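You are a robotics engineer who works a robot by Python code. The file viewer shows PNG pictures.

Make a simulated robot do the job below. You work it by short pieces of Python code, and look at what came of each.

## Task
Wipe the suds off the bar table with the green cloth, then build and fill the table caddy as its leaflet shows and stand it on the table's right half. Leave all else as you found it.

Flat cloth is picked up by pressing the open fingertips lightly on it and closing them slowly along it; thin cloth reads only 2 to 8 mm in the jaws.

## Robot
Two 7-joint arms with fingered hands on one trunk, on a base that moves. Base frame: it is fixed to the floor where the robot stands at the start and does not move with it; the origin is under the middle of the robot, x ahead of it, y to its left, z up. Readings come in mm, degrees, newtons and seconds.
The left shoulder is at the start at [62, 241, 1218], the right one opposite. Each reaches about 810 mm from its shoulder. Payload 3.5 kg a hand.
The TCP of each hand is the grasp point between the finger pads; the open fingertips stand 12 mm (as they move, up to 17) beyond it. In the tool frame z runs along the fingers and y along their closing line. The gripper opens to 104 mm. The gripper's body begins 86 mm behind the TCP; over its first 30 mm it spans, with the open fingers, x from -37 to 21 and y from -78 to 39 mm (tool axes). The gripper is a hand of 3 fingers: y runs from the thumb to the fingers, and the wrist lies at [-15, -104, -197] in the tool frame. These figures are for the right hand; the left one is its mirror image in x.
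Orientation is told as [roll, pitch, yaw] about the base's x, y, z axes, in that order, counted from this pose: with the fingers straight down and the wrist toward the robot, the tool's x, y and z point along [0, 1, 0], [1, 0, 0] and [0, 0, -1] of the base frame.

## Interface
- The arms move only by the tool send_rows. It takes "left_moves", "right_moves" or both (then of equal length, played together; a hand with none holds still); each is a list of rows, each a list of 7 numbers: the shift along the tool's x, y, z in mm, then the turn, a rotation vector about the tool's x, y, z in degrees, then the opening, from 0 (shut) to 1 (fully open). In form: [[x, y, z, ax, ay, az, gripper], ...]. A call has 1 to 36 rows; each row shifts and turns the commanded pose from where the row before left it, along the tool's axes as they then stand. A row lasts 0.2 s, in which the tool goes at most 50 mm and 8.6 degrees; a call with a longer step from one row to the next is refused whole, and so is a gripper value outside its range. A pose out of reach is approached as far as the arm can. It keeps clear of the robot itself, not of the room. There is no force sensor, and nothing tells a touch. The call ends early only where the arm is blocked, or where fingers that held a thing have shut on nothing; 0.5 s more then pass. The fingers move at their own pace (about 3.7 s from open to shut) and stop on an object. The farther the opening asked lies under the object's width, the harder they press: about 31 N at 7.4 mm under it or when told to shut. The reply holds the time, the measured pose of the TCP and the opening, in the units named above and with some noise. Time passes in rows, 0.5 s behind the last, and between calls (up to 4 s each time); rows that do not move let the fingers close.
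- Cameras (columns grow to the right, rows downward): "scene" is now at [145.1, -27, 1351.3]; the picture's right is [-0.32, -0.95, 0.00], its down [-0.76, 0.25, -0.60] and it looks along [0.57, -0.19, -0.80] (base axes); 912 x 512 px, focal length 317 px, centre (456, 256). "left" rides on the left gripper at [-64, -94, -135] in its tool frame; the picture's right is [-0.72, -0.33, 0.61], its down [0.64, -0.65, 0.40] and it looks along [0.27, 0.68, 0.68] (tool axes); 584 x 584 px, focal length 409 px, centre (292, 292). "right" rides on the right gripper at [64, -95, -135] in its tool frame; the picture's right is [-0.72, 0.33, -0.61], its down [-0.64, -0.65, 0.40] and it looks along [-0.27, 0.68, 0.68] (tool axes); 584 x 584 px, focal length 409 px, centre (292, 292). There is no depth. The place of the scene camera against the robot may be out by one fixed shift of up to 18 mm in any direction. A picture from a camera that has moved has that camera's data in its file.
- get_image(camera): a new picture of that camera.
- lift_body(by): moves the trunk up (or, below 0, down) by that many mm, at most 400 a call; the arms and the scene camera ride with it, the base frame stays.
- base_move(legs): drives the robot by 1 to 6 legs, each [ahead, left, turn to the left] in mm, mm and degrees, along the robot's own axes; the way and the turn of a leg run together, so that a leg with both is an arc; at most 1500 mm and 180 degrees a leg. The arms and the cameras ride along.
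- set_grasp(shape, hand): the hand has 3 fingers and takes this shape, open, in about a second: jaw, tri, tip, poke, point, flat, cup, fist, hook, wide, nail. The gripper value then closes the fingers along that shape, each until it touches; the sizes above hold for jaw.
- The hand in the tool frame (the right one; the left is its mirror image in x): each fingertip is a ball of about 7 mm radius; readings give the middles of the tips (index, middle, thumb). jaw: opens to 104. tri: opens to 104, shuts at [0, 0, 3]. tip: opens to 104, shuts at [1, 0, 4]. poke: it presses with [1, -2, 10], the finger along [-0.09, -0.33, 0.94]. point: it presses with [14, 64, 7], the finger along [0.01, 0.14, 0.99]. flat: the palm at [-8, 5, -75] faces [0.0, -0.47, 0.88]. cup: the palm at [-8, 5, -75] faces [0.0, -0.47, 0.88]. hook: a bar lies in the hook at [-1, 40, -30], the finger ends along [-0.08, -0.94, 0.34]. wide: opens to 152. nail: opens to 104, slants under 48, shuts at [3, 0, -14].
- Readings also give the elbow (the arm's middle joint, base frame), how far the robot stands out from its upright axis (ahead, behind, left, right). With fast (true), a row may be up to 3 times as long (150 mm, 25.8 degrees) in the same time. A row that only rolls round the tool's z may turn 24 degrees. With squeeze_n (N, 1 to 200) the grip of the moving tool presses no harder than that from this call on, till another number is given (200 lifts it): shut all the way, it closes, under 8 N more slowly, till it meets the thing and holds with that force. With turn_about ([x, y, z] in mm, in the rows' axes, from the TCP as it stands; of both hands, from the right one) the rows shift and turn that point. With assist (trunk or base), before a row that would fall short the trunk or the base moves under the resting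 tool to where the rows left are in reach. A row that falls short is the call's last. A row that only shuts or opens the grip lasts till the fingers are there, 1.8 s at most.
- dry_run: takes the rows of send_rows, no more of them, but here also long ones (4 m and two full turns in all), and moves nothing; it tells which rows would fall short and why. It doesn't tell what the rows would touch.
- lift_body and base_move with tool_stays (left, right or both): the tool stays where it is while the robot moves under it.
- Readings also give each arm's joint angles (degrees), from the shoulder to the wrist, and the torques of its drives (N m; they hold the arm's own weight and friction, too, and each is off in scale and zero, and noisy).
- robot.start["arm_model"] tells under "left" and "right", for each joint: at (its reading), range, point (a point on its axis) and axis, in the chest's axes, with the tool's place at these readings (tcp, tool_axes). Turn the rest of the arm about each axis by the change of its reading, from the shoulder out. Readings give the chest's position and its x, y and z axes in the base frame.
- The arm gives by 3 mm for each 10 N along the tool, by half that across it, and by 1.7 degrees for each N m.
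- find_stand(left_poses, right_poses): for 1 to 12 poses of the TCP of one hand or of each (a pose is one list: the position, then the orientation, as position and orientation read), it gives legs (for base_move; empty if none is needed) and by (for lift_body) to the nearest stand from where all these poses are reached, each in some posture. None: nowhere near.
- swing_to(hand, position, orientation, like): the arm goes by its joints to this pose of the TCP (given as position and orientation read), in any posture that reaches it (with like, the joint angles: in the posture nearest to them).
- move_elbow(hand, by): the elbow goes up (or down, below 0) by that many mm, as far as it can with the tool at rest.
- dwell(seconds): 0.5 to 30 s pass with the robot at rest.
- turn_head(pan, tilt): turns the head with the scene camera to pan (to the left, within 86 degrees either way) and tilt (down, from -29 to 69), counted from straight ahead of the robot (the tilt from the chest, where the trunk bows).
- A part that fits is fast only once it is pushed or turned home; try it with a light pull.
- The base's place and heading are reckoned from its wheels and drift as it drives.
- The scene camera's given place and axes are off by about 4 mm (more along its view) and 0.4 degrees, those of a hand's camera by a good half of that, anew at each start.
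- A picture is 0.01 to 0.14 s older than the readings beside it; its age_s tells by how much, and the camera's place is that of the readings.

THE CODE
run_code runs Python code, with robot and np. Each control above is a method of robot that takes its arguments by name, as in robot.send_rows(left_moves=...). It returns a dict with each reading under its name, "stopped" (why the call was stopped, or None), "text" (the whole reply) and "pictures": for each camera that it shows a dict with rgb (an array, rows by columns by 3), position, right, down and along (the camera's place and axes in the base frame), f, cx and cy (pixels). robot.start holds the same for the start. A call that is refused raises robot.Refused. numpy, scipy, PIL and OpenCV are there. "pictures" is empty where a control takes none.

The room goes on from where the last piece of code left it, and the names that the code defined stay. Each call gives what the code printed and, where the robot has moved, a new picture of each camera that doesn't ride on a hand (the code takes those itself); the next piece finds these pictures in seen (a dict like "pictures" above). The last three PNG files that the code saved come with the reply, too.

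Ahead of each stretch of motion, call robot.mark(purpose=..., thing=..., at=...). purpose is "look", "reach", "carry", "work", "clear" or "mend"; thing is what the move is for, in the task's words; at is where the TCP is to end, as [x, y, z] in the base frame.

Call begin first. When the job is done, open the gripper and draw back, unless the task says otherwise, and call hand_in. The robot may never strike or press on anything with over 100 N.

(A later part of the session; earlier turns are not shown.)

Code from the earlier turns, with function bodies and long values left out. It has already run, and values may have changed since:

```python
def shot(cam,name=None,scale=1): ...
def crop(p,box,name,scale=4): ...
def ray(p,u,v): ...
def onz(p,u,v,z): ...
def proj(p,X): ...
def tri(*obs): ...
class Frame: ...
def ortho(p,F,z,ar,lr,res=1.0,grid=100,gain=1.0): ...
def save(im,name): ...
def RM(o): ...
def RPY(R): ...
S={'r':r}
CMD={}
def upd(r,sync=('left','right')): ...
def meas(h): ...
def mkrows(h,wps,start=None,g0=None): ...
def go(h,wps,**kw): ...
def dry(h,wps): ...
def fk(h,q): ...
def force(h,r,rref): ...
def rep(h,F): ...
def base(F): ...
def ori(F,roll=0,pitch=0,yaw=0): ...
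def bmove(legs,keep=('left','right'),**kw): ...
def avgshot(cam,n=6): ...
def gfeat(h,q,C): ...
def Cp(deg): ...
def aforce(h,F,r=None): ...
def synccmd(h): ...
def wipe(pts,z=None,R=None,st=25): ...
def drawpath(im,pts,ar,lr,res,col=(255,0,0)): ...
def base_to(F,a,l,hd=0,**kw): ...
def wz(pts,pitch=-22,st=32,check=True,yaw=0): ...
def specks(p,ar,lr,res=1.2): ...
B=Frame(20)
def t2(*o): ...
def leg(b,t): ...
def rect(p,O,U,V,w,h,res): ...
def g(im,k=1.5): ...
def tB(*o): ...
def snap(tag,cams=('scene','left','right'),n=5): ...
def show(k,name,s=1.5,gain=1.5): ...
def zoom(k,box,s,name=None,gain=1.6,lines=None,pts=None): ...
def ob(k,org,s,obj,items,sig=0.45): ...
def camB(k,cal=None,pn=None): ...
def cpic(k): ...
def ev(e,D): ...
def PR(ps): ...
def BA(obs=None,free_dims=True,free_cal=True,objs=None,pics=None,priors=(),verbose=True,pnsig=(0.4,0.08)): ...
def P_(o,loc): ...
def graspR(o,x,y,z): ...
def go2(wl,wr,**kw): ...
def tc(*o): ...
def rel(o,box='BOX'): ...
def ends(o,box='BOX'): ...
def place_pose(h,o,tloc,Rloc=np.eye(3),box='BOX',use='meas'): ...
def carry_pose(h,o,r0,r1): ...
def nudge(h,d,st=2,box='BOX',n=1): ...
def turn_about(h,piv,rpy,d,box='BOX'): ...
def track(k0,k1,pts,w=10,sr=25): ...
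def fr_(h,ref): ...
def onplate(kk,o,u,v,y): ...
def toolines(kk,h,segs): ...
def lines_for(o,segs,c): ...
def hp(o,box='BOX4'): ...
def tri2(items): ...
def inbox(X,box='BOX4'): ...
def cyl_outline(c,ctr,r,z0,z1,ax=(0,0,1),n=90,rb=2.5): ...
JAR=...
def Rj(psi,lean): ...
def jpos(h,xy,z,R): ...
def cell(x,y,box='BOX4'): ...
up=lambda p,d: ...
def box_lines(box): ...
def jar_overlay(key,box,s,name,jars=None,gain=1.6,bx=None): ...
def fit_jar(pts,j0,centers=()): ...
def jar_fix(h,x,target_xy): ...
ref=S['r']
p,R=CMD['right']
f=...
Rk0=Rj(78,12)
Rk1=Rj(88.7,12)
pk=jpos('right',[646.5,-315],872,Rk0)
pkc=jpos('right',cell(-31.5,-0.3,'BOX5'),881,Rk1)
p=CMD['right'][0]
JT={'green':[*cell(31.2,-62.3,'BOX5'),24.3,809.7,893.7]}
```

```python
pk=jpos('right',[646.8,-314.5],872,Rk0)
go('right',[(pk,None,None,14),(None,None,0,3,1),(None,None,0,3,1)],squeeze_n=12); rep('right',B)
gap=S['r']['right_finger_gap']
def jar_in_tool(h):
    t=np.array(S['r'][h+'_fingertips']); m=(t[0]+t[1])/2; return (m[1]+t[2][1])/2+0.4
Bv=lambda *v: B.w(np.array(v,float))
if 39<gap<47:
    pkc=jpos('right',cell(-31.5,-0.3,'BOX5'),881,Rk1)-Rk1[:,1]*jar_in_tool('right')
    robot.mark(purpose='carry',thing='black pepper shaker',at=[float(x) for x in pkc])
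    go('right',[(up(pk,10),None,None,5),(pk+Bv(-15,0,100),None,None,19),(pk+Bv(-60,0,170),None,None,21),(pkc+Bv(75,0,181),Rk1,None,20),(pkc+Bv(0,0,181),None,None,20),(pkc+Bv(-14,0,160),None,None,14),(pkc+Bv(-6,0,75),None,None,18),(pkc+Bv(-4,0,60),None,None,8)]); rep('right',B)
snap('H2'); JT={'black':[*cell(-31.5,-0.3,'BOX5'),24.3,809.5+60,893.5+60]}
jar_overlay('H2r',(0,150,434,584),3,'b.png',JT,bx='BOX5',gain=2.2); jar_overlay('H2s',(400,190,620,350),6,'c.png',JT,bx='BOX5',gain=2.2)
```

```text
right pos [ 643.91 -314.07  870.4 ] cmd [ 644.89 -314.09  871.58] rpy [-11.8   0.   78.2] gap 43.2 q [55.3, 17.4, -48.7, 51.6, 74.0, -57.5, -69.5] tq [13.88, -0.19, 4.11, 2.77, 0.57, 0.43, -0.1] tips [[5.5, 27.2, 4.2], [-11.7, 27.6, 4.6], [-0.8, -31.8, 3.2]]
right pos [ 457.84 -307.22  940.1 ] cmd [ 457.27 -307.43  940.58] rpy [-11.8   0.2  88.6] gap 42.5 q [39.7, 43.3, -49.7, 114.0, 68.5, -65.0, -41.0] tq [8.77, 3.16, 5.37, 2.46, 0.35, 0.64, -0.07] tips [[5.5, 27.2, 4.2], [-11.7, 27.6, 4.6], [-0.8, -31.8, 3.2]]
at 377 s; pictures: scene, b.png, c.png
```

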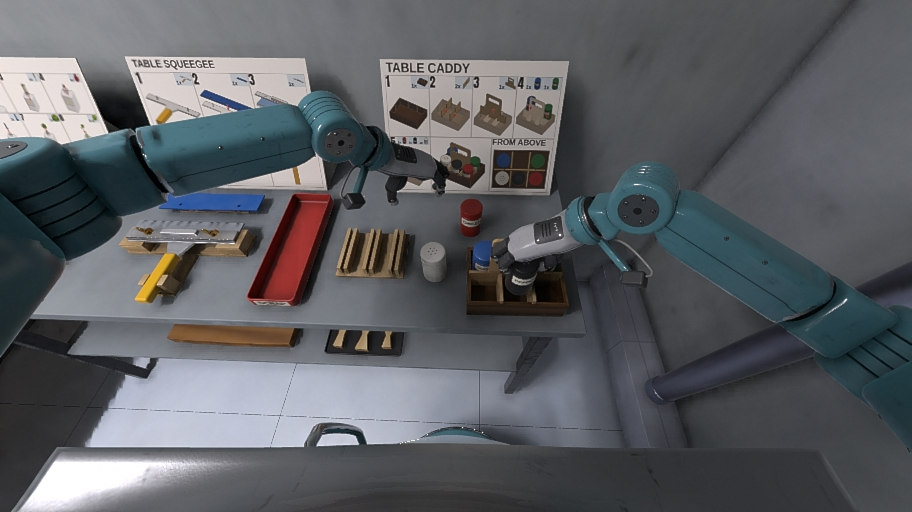

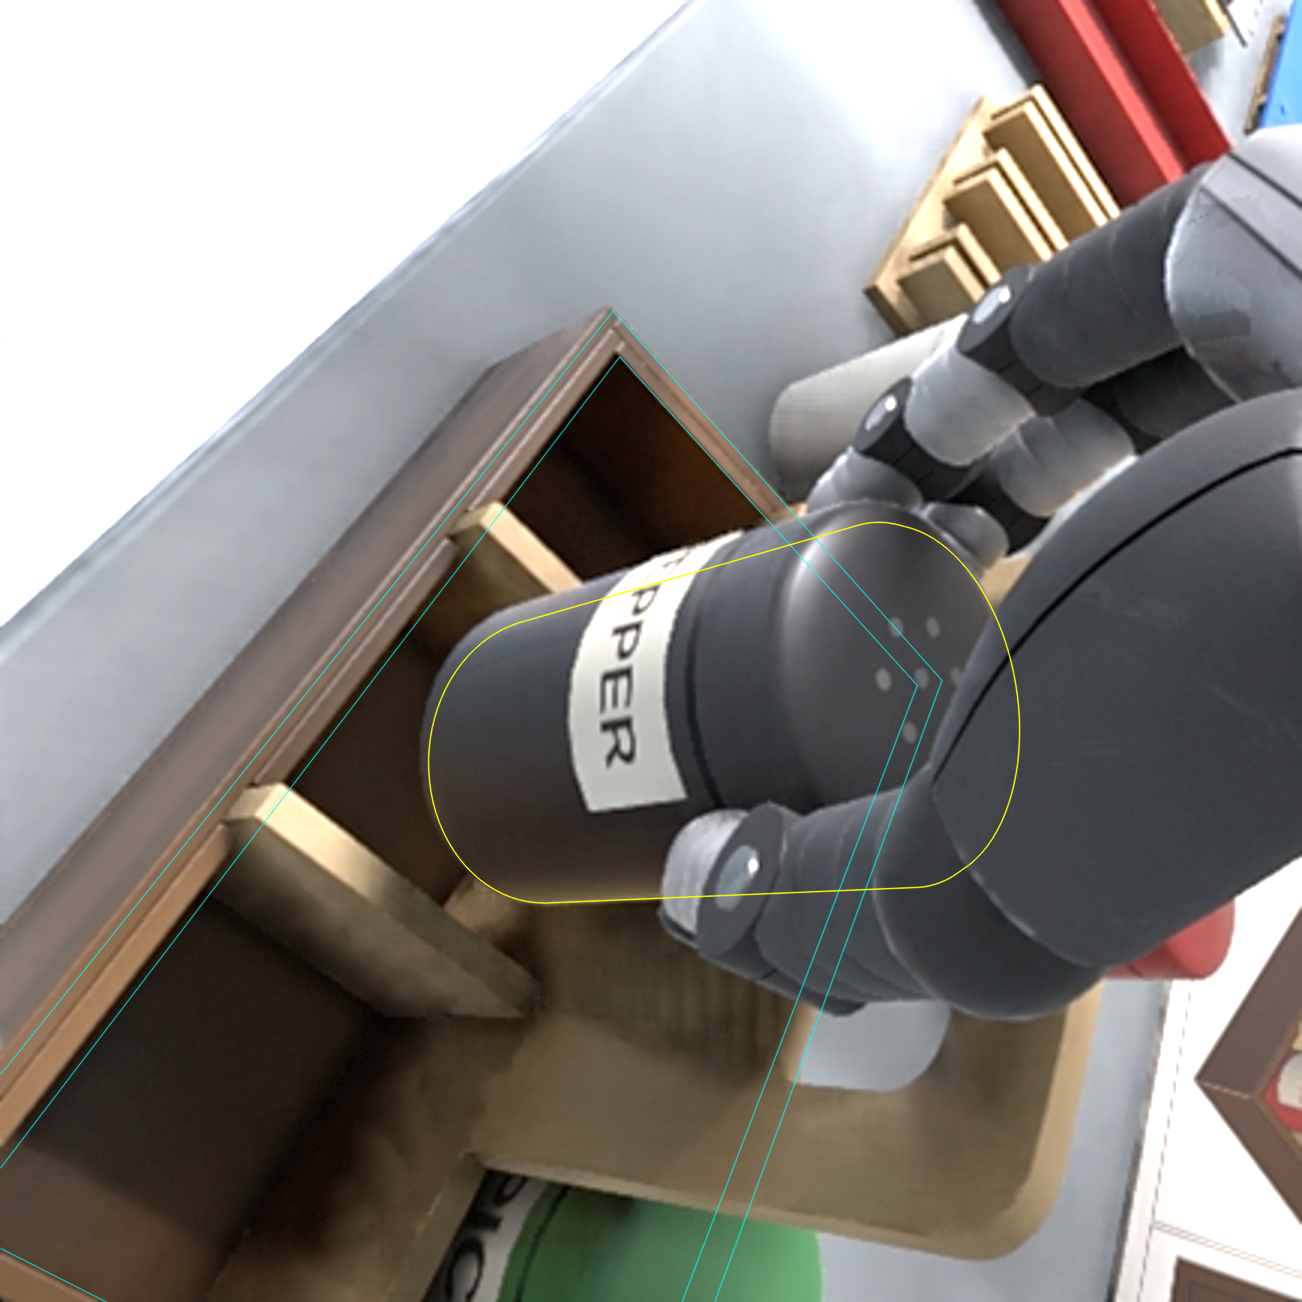

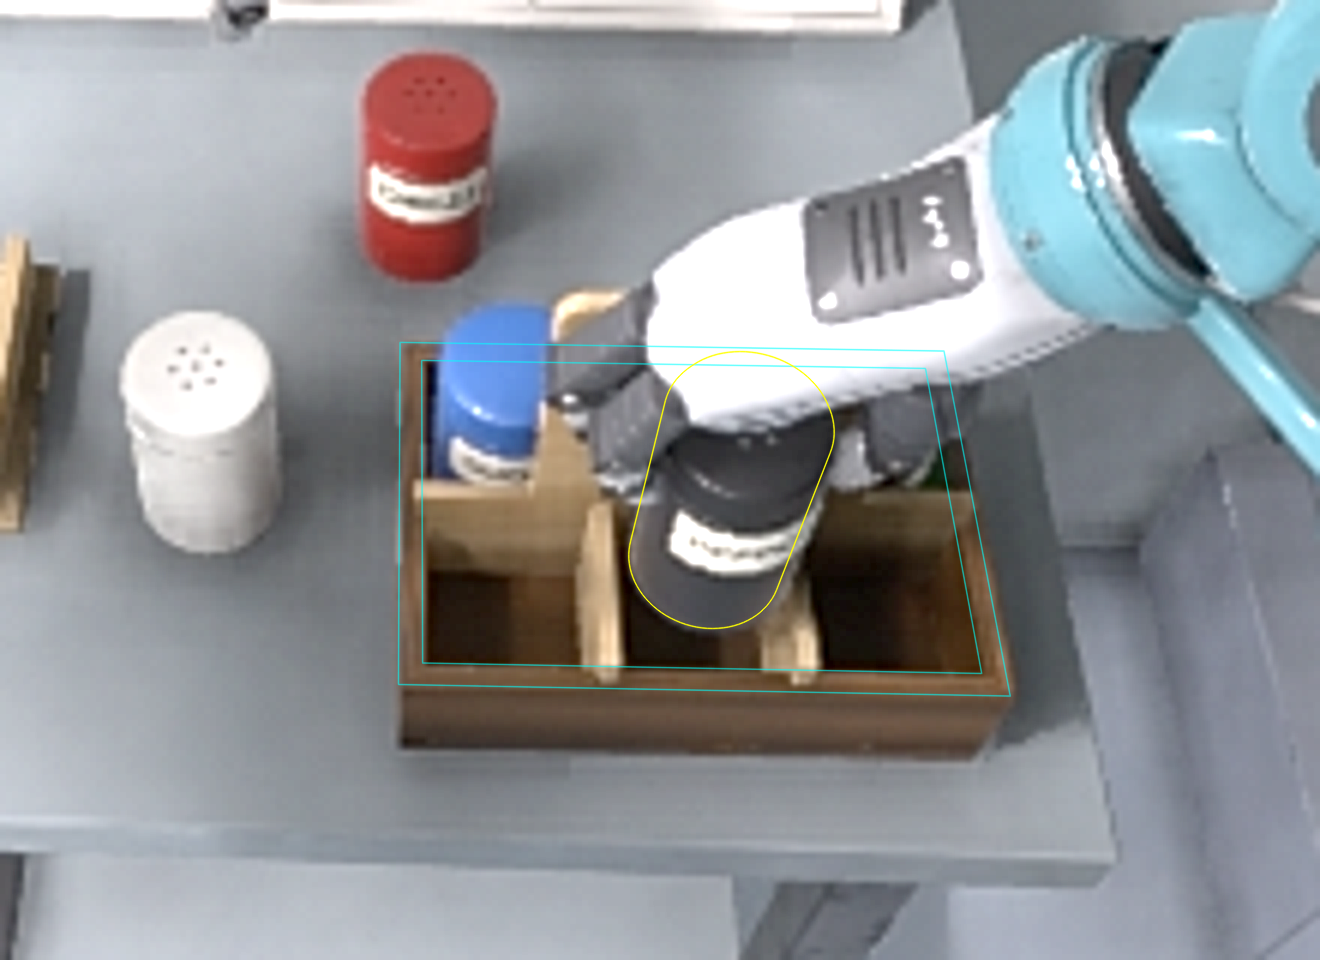

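```python
xk=fit_jar([('H2r',(0,150),3,[(420,750),(432,685),(470,632),(520,603),(600,578),(740,530),(850,501),(900,507),(950,542),(985,595),(440,840),(480,882),(540,902),(650,899)]),
 ('H2s',(400,190),6,[(833,440),(820,515),(790,580),(715,630),(632,560)])],JT['black'],centers=[('H2r',(0,150),3,(921,679))])
p,R=jar_fix('right',xk,JT['black'][:2]); print(B.l(p),RPY(R),B.l(pkc))
```

```text
offset [-3.55 -1.15  2.33] tilt deg [-0.22  0.48] rms 1.978866650521907
[ 461.09 -306.85  940.62] [-11.77  -0.48 108.7 ] [ 461.27 -307.43  880.58]
at 377 s; pictures: none, as the robot has not moved
```

```python
ref=S['r']; p=(p+up(pkc,60))/2
go('right',[(up(p,-5),None,None,4),(up(p,-28),None,None,6)]); f=fr_('right',ref)
if f[2]<3.5:
    go('right',[(up(p,-54),None,None,9),(up(p,-60.5),None,None,3.3)]); f=fr_('right',ref)
snap('I2'); JT={'black':[*cell(-31.5,-0.3,'BOX5'),24.3,809.5,893.5]}
jar_overlay('I2r',(0,150,434,584),2.5,'b.png',JT,bx='BOX5',gain=2.2); jar_overlay('I2s',(400,190,620,350),5,'c.png',JT,bx='BOX5',gain=2.2)
```

```text
[ 462.11 -306.    912.5 ] [ 461.18 -307.14  912.6 ] F [-0.31 -0.88  0.83] [[5.5, 27.2, 4.2], [-11.5, 27.4, 4.7], [0.8, -32.4, 2.4]]
[ 461.11 -306.71  880.2 ] [ 461.18 -307.14  880.1 ] F [-0.1  -1.    0.91] [[5.5, 27.2, 4.2], [-11.5, 27.4, 4.7], [0.8, -32.4, 2.4]]
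at 380 s; pictures: scene, b.png, c.png
```

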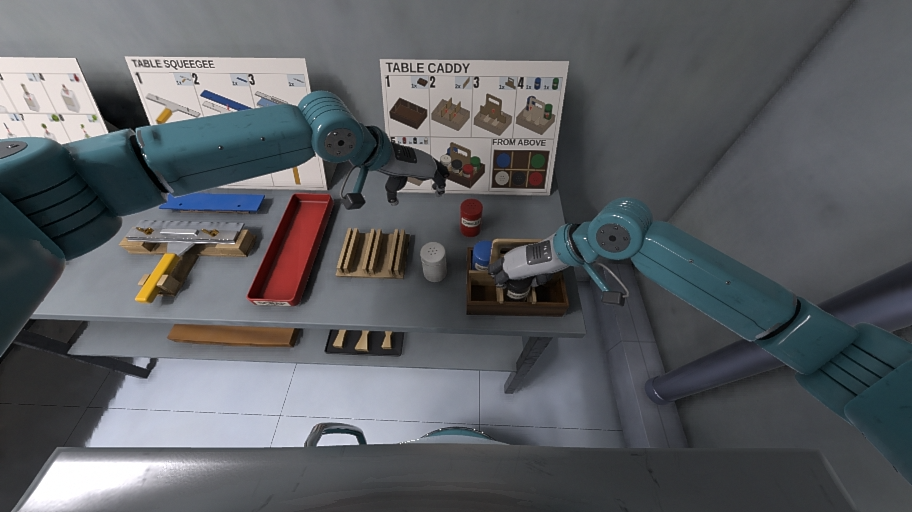

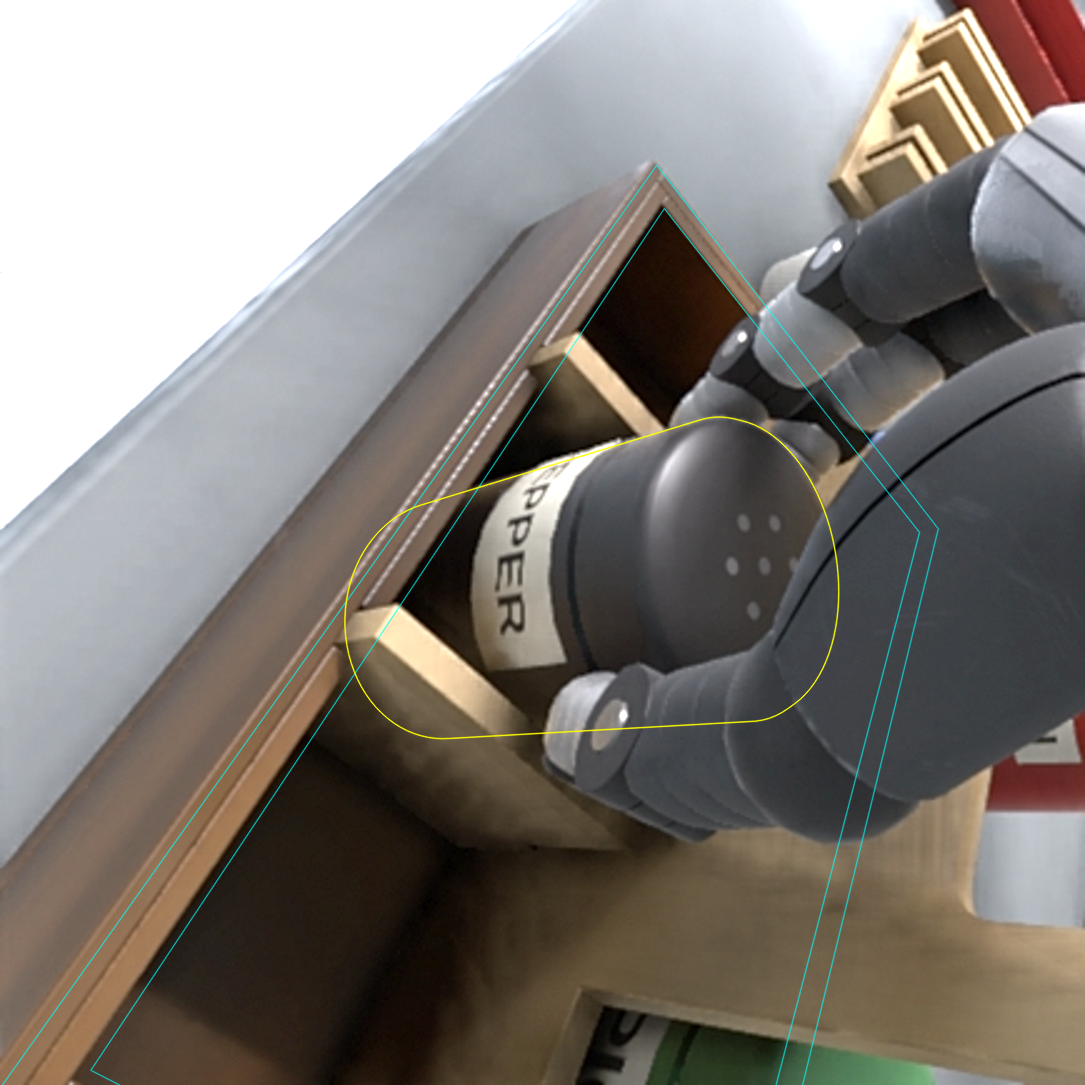

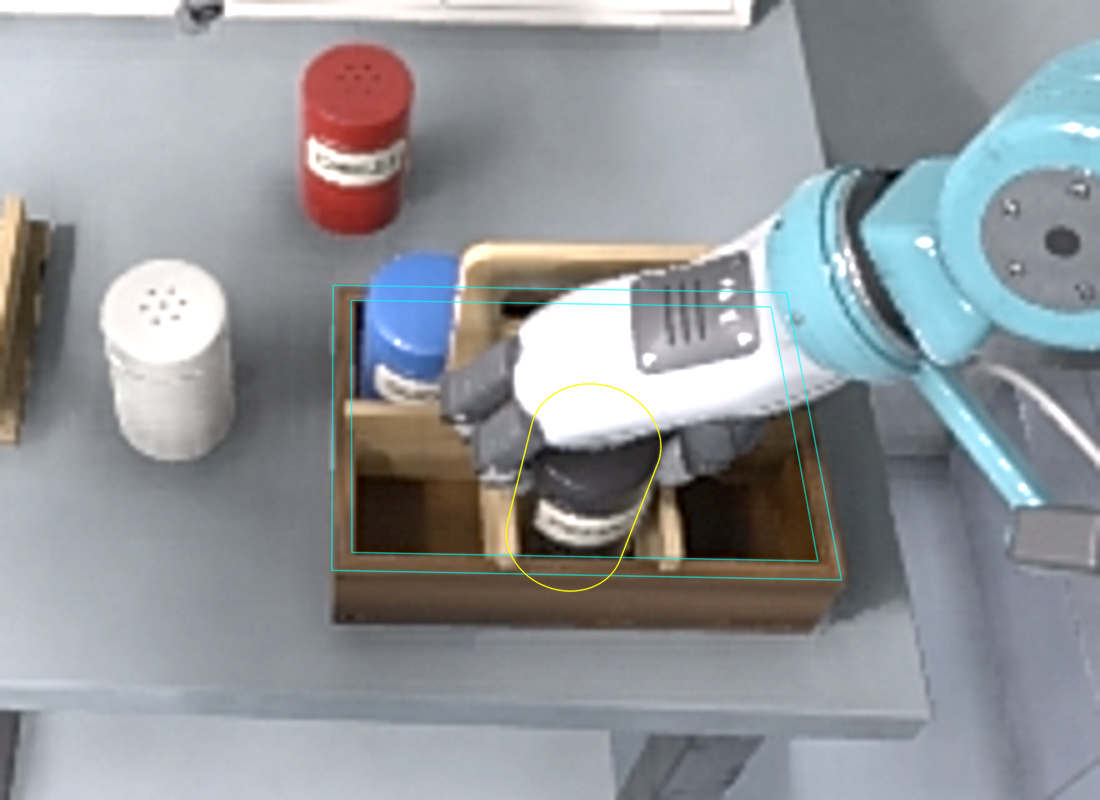

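```python
JAR['white'][:2]=[529,-143.3]; JAR['red'][:2]=[650.8,-224.5]
pL=CMD['left'][0]; pR=CMD['right'][0]
for psi0,psi1 in [(0,36),(-10,30)]:
    Rw0=Rj(psi0,12); Rw1=Rj(psi1,12)
    pw0=jpos('left',JAR['white'],872,Rw0); pwc=jpos('left',cell(-31.5,62,'BOX5'),881,Rw1)
    print(dry('left',[(up(pw0,55),Rw0,None,45),(pw0,None,None,45),(up(pw0,80),None,None,48),(up(pwc,66),Rw1,None,48),(pwc,None,None,48)])[:500])
for psi0,psi1 in [(20,-38),(0,-33)]:
    Rr0=Rj(psi0,-12); Rr1=Rj(psi1,-12)
    pr0=jpos('right',JAR['red'],872,Rr0); prc=jpos('right',cell(-31.5,-62.3,'BOX5'),881,Rr1)
    w=[(up(pR,120),Rj(66,8),None,49),(up(pr0,110),Rr0,None,49),(pr0,None,None,49),(up(pr0,190),None,None,49),(up(prc,181),Rr1,None,49),(prc,None,None,49)]
    print(len(mkrows('right',w)[0]),dry('right',w)[:500])
```

```text
every row is in reach
left fingertips at the last pose, as now bent (base frame): [[551.0, -43.0, 879.0], [538.0, -34.0, 875.0], [499.0, -110.0, 878.0]]
every row is in reach
left fingertips at the last pose, as now bent (base frame): [[554.0, -46.0, 879.0], [542.0, -36.0, 875.0], [495.0, -107.0, 879.0]]
30 every row is in reach
right fingertips at the last pose, as now bent (base frame): [[590.0, -191.0, 878.0], [585.0, -206.0, 875.0], [532.0, -177.0, 878.0]]
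30 every row is in reach
right fingertips at the last pose, as now bent (base frame): [[589.0, -188.0, 879.0], [585.0, -204.0, 875.0], [531.0, -180.0, 879.0]]
at 380 s; pictures: scene
```

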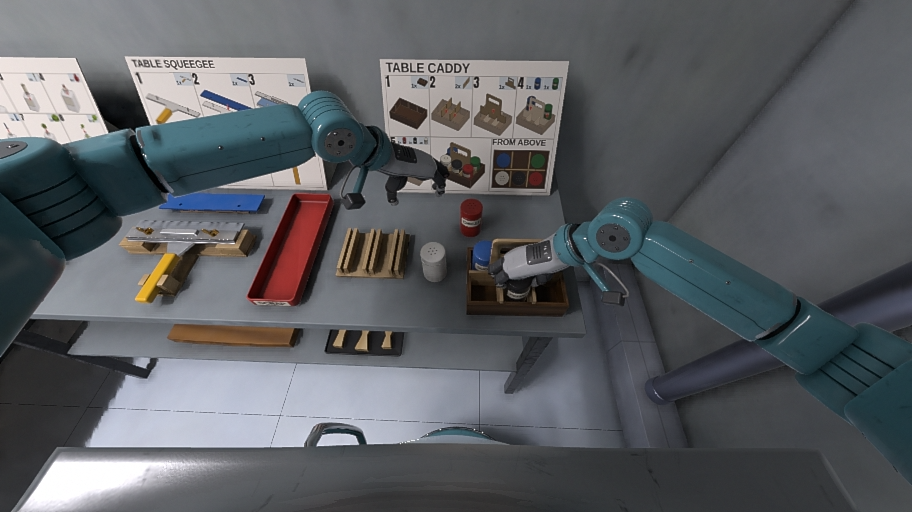

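```python
Rw0=Rj(0,12); Rw1=Rj(36,12); Rr0=Rj(10,-12); Rr1=Rj(-39,-12)
pw0=jpos('left',JAR['white'],872,Rw0); pr0=jpos('right',JAR['red'],872,Rr0)
robot.mark(purpose='clear',thing='black pepper shaker',at=[float(x) for x in up(pR,122)])
go('right',[(None,None,0.63,3,1),(pR+Bv(-2,0,36),None,0.66,12)])
robot.mark(purpose='reach',thing='red chilli shaker',at=[float(x) for x in pr0])
go2([(up(pw0,58),Rw0,None,20)],[(pR+Bv(-5,0,122),None,None,22),(pr0+Bv(-45,-20,130),Rj(22,-9),None,20),(up(pr0,75),Rr0,None,25),(up(pr0,38),None,None,14)]); rep('left',B); rep('right',B)
snap('J2'); JAR['black']=JT['black']
jar_overlay('J2r',(0,0,584,584),2,'b.png',{'red':JAR['red']},bx='BOX5'); jar_overlay('J2l',(0,0,584,584),2,'a.png',bx='BOX5')
```

```text
left pos [ 528.39 -144.96  931.  ] cmd [ 529.   -145.26  930.42] rpy [-12.    0.    0.1] gap 71.4 q [57.3, 27.8, -76.3, 106.1, 24.3, -73.7, 81.0] tq [11.13, 0.39, 7.3, 2.67, -0.5, 0.21, -0.03] tips [[-6.1, 41.8, 3.4], [10.8, 41.7, 4.1], [0.2, -42.8, 3.0]]
right pos [ 650.81 -222.62  909.8 ] cmd [ 650.46 -222.57  910.42] rpy [12.1  0.1 10. ] gap 70.3 q [51.2, 9.0, -47.3, 67.2, 28.9, -59.4, 33.9] tq [13.1, -1.08, 3.71, 3.77, -0.1, 0.69, -0.01] tips [[6.0, 40.9, 4.3], [-11.2, 41.4, 3.2], [0.1, -41.9, 3.1]]
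at 386 s; pictures: scene, b.png, a.png
```

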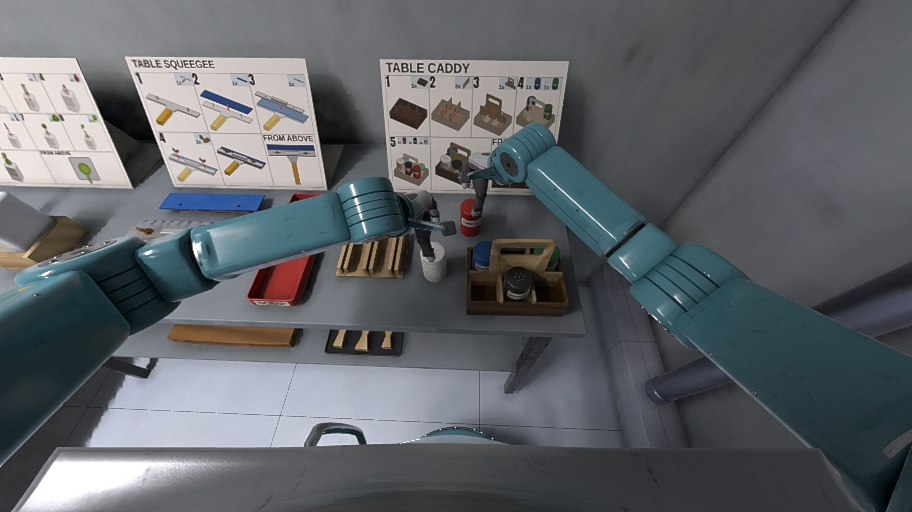

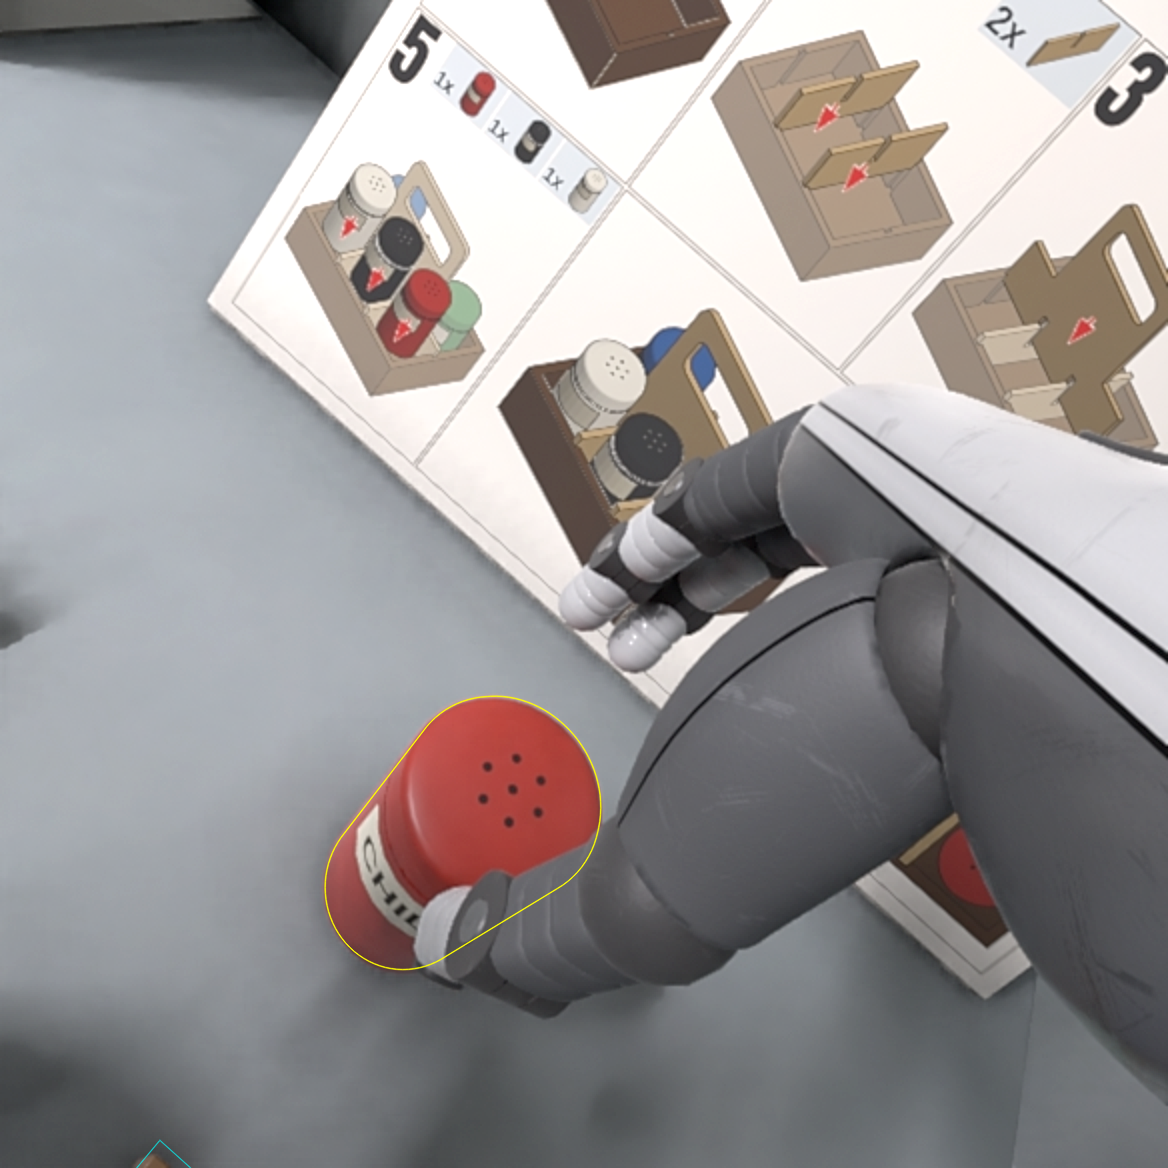

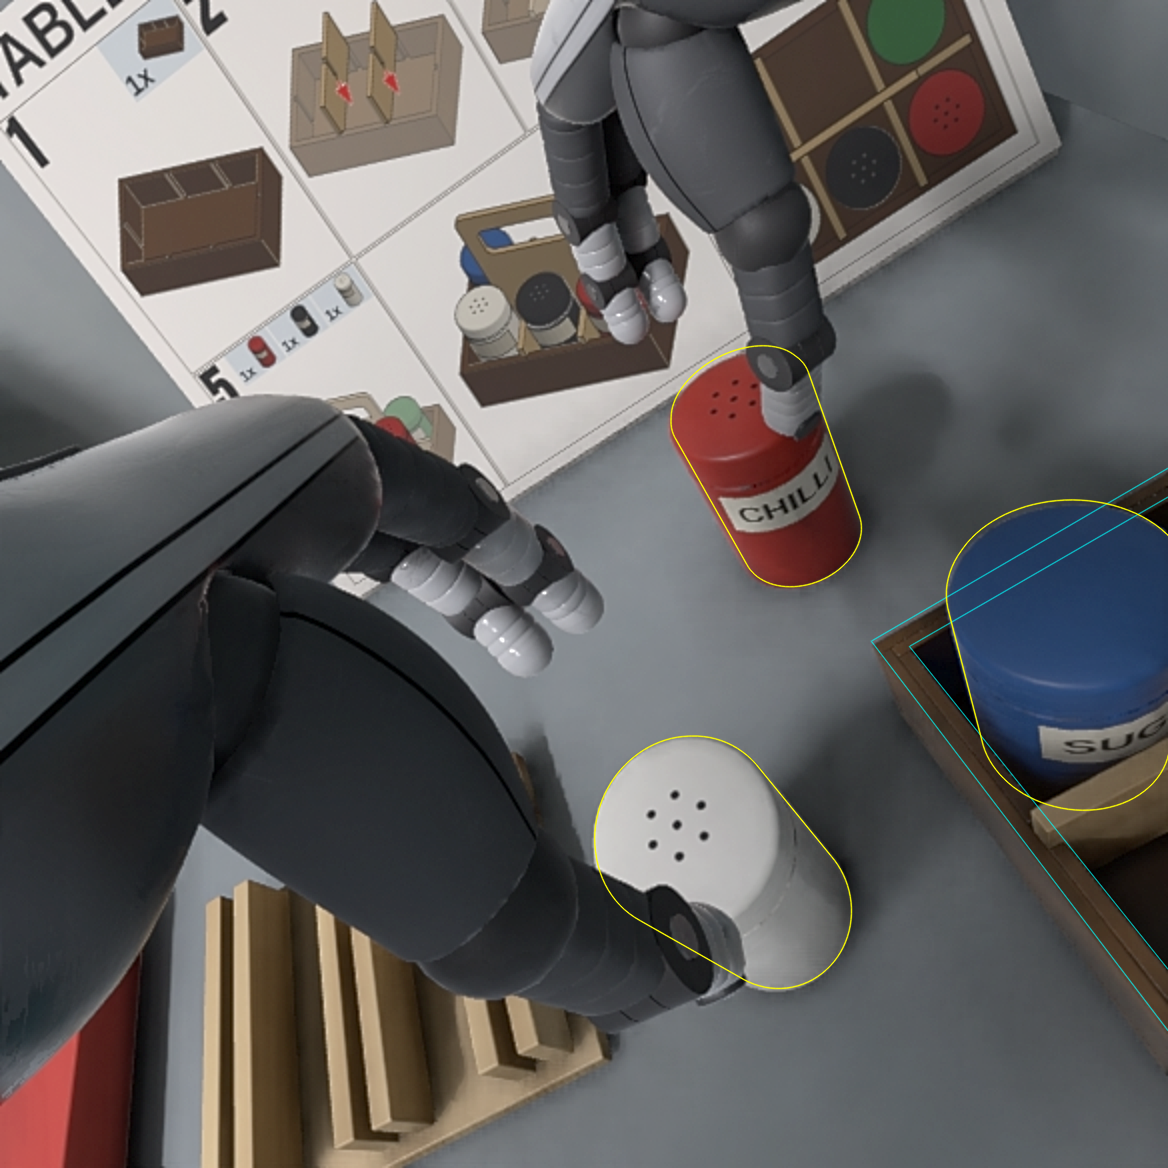

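```python
print(B.l(S['r']['right_elbow']))
go('right',[(pr0,None,None,14),(None,None,0,3,1),(None,None,0,3,1)],squeeze_n=12); rep('right',B)
gap=S['r']['right_finger_gap']
if 39<gap<47:
    prc=jpos('right',cell(-31.5,-62.3,'BOX5'),881,Rr1)-Rr1[:,1]*jar_in_tool('right')
    robot.mark(purpose='carry',thing='red chilli shaker',at=[float(x) for x in prc])
    go('right',[(up(pr0,10),None,None,5),(pr0+Bv(-12,-20,100),None,None,19),(pr0+Bv(-55,-75,170),Rj(-5,-12),None,21),(prc+Bv(75,30,181),Rj(-20,-12),None,20),(prc+Bv(0,-6,181),Rr1,None,20),(prc+Bv(-14,-8,160),None,None,14),(prc+Bv(-5,-2,75),None,None,18),(prc+Bv(-3,0,60),None,None,8)]); rep('right',B)
snap('K2'); JT={'red':[*cell(-31.5,-62.3,'BOX5'),24.3,809.5+60,893.5+60]}
jar_overlay('K2r',(0,150,434,584),3,'b.png',JT,bx='BOX5',gain=2); jar_overlay('K2s',(420,190,640,350),6,'c.png',JT,bx='BOX5',gain=2)
```

```text
[ 328.98 -454.53 1089.1 ]
right pos [ 651.3  -224.18  872.5 ] cmd [ 650.46 -222.57  872.42] rpy [12.1  0.1 10. ] gap 42.5 q [49.4, 7.3, -47.8, 60.7, 28.0, -52.9, 32.2] tq [13.34, -1.68, 3.64, 3.77, 0.06, 0.72, -0.02] tips [[6.0, 26.5, 4.3], [-11.3, 25.4, 3.8], [1.3, -32.9, 2.9]]
right pos [ 460.89 -370.47  940.6 ] cmd [ 462.41 -371.67  941.42] rpy [ 11.8   0.2 -39.1] gap 41.4 q [59.4, 45.4, -85.1, 128.9, 21.2, -99.8, 122.5] tq [8.86, 1.87, 5.44, 1.63, -0.66, 0.05, -0.02] tips [[5.8, 25.7, 4.6], [-11.9, 25.0, 3.8], [-0.1, -33.3, 3.4]]
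at 396 s; pictures: scene, b.png, c.png
```

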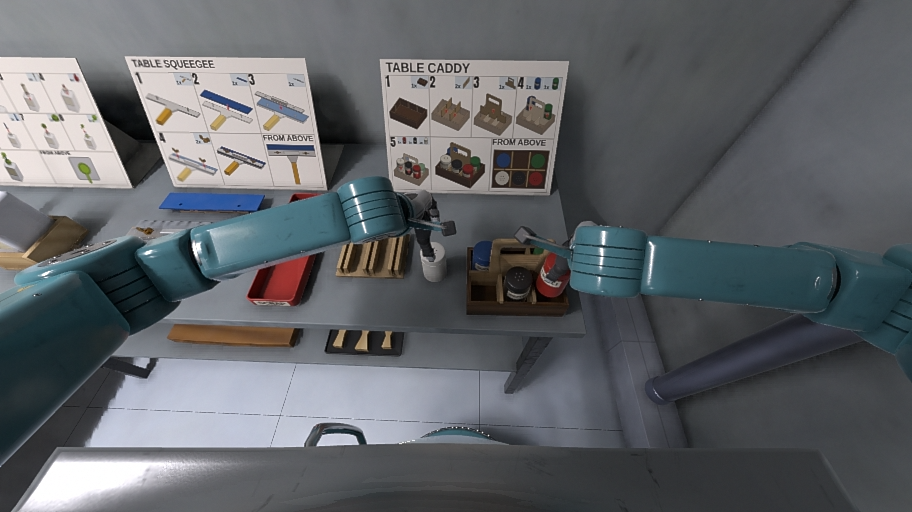

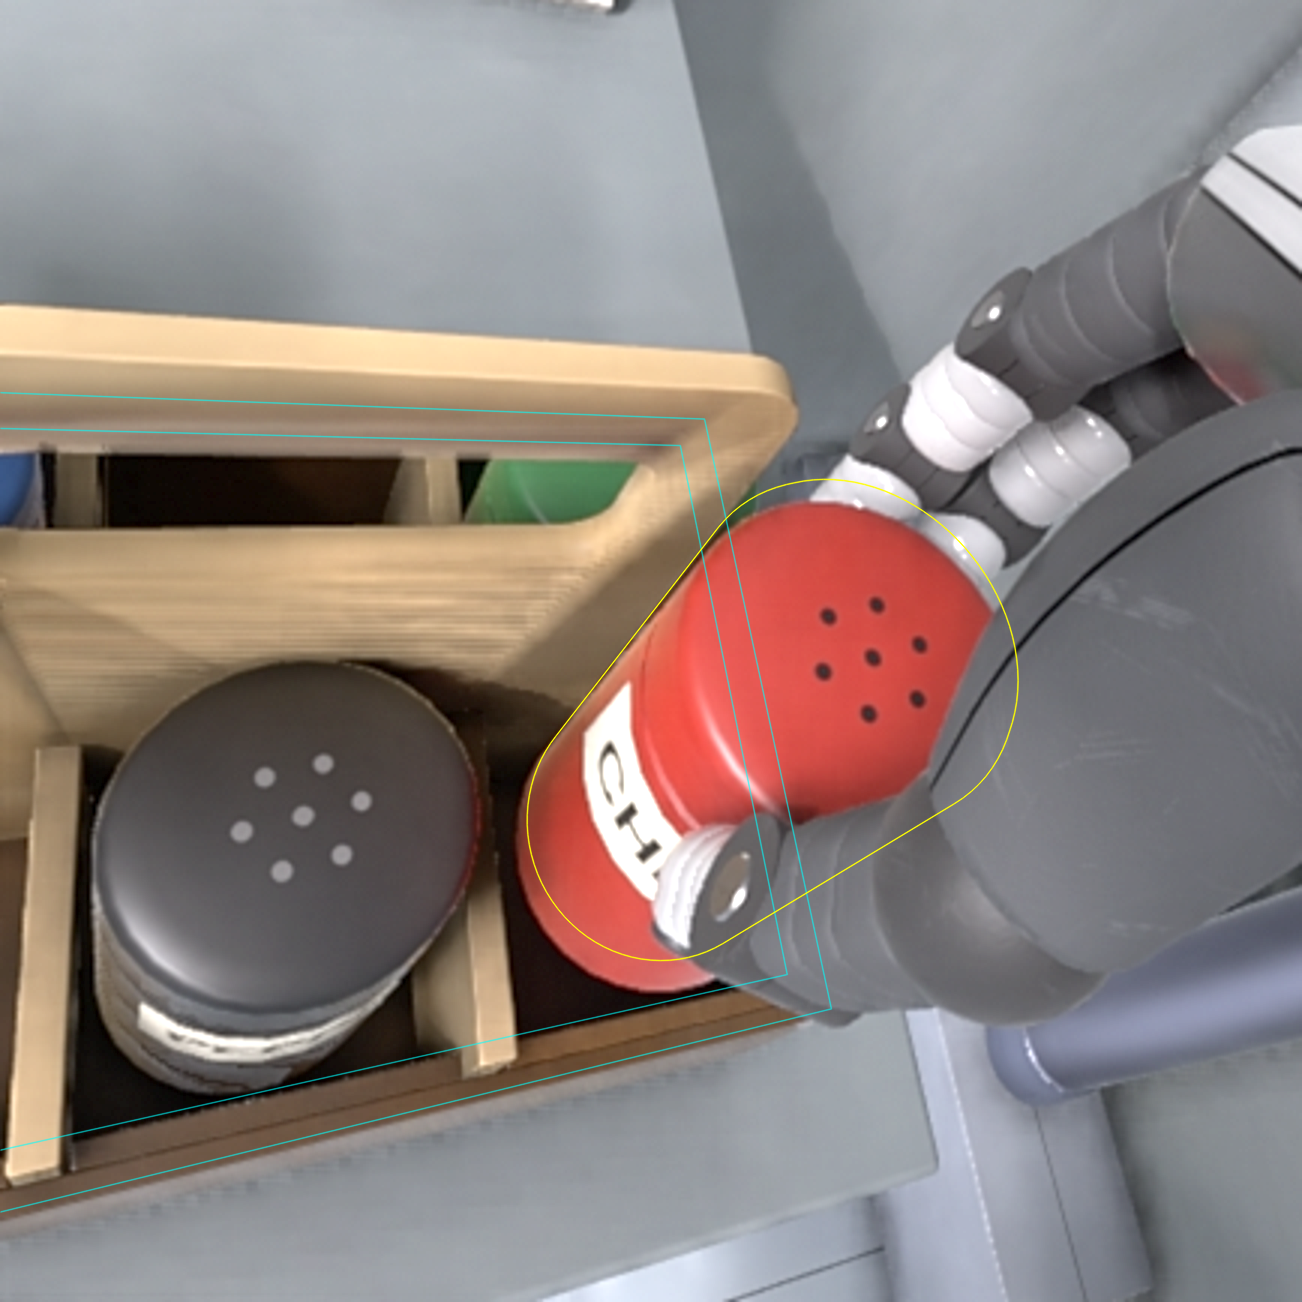

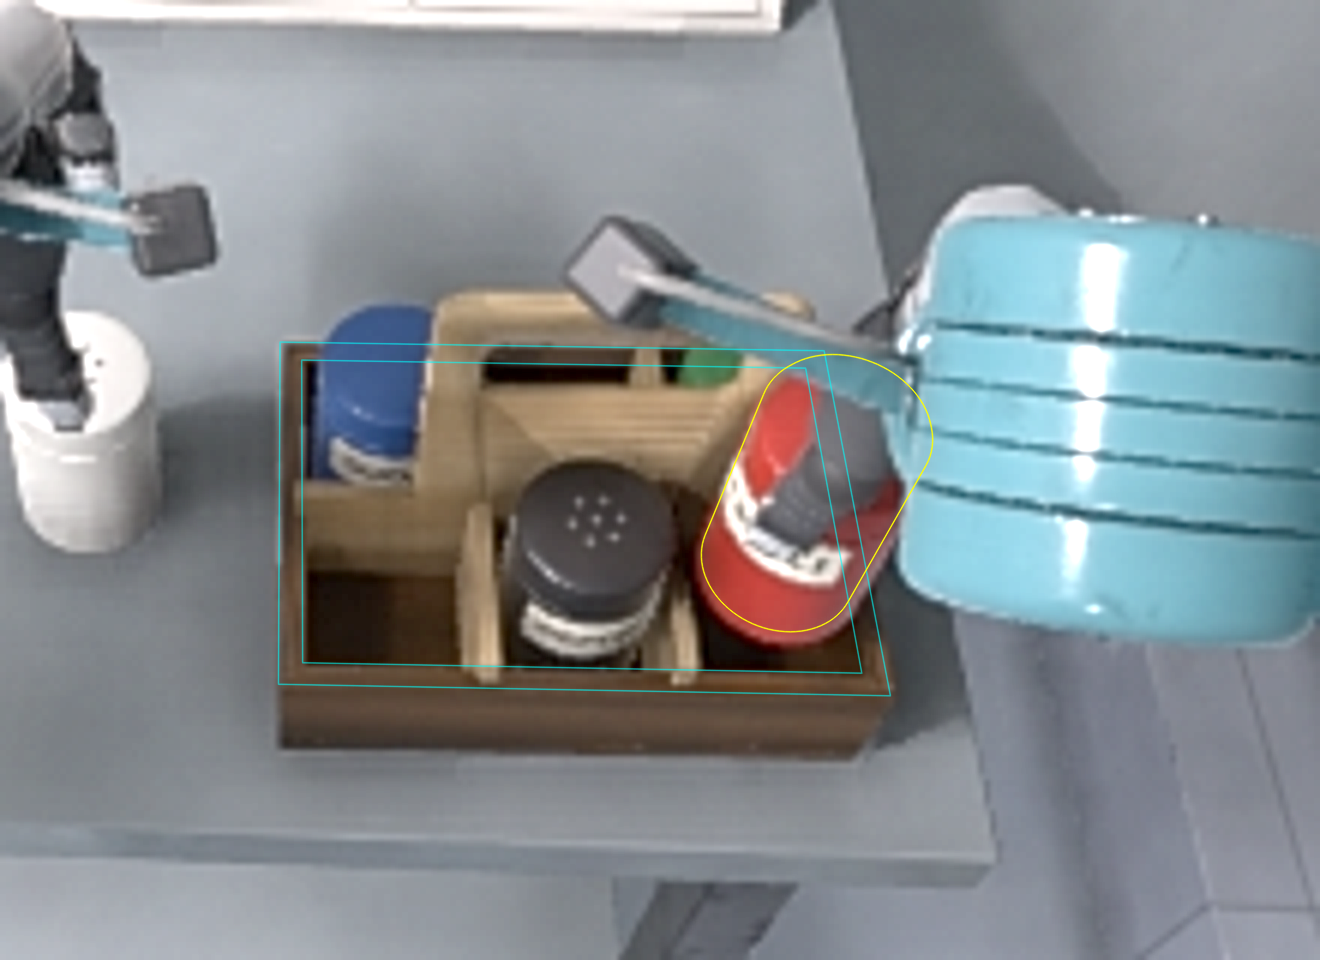

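```python
xr=fit_jar([('K2r',(0,150),3,[(516,850),(528,775),(560,728),(640,638),(700,562),(750,518),(820,501),(890,518),(950,560),(990,610),(535,915),(590,970),(665,990),(710,981)]),
 ('K2s',(420,190),6,[(762,395),(730,465),(696,565),(720,620),(785,645),(845,622),(885,555)])],JT['red'])
p,R=jar_fix('right',xr,JT['red'][:2]); print(B.l(p),RPY(R),B.l(prc))
go('right',[(up(p,-5),R,None,4,2)]); ref=S['r']
snap('L2'); JT={'red':[*cell(-31.5,-62.3,'BOX5'),24.3,xr[2]-5,xr[2]+79]}
jar_overlay('L2r',(0,150,434,584),3,'b.png',JT,bx='BOX5',gain=2); jar_overlay('L2s',(420,190,640,350),6,'c.png',JT,bx='BOX5',gain=2)
```

```text
offset [-4.13  2.59  0.52] tilt deg [ 0.31 -0.1 ] rms 1.3550900560765964
[ 466.16 -374.13  941.45] [ 12.11  -0.3  -19.  ] [ 465.41 -371.67  881.42]
at 396 s; pictures: scene, b.png, c.png
```

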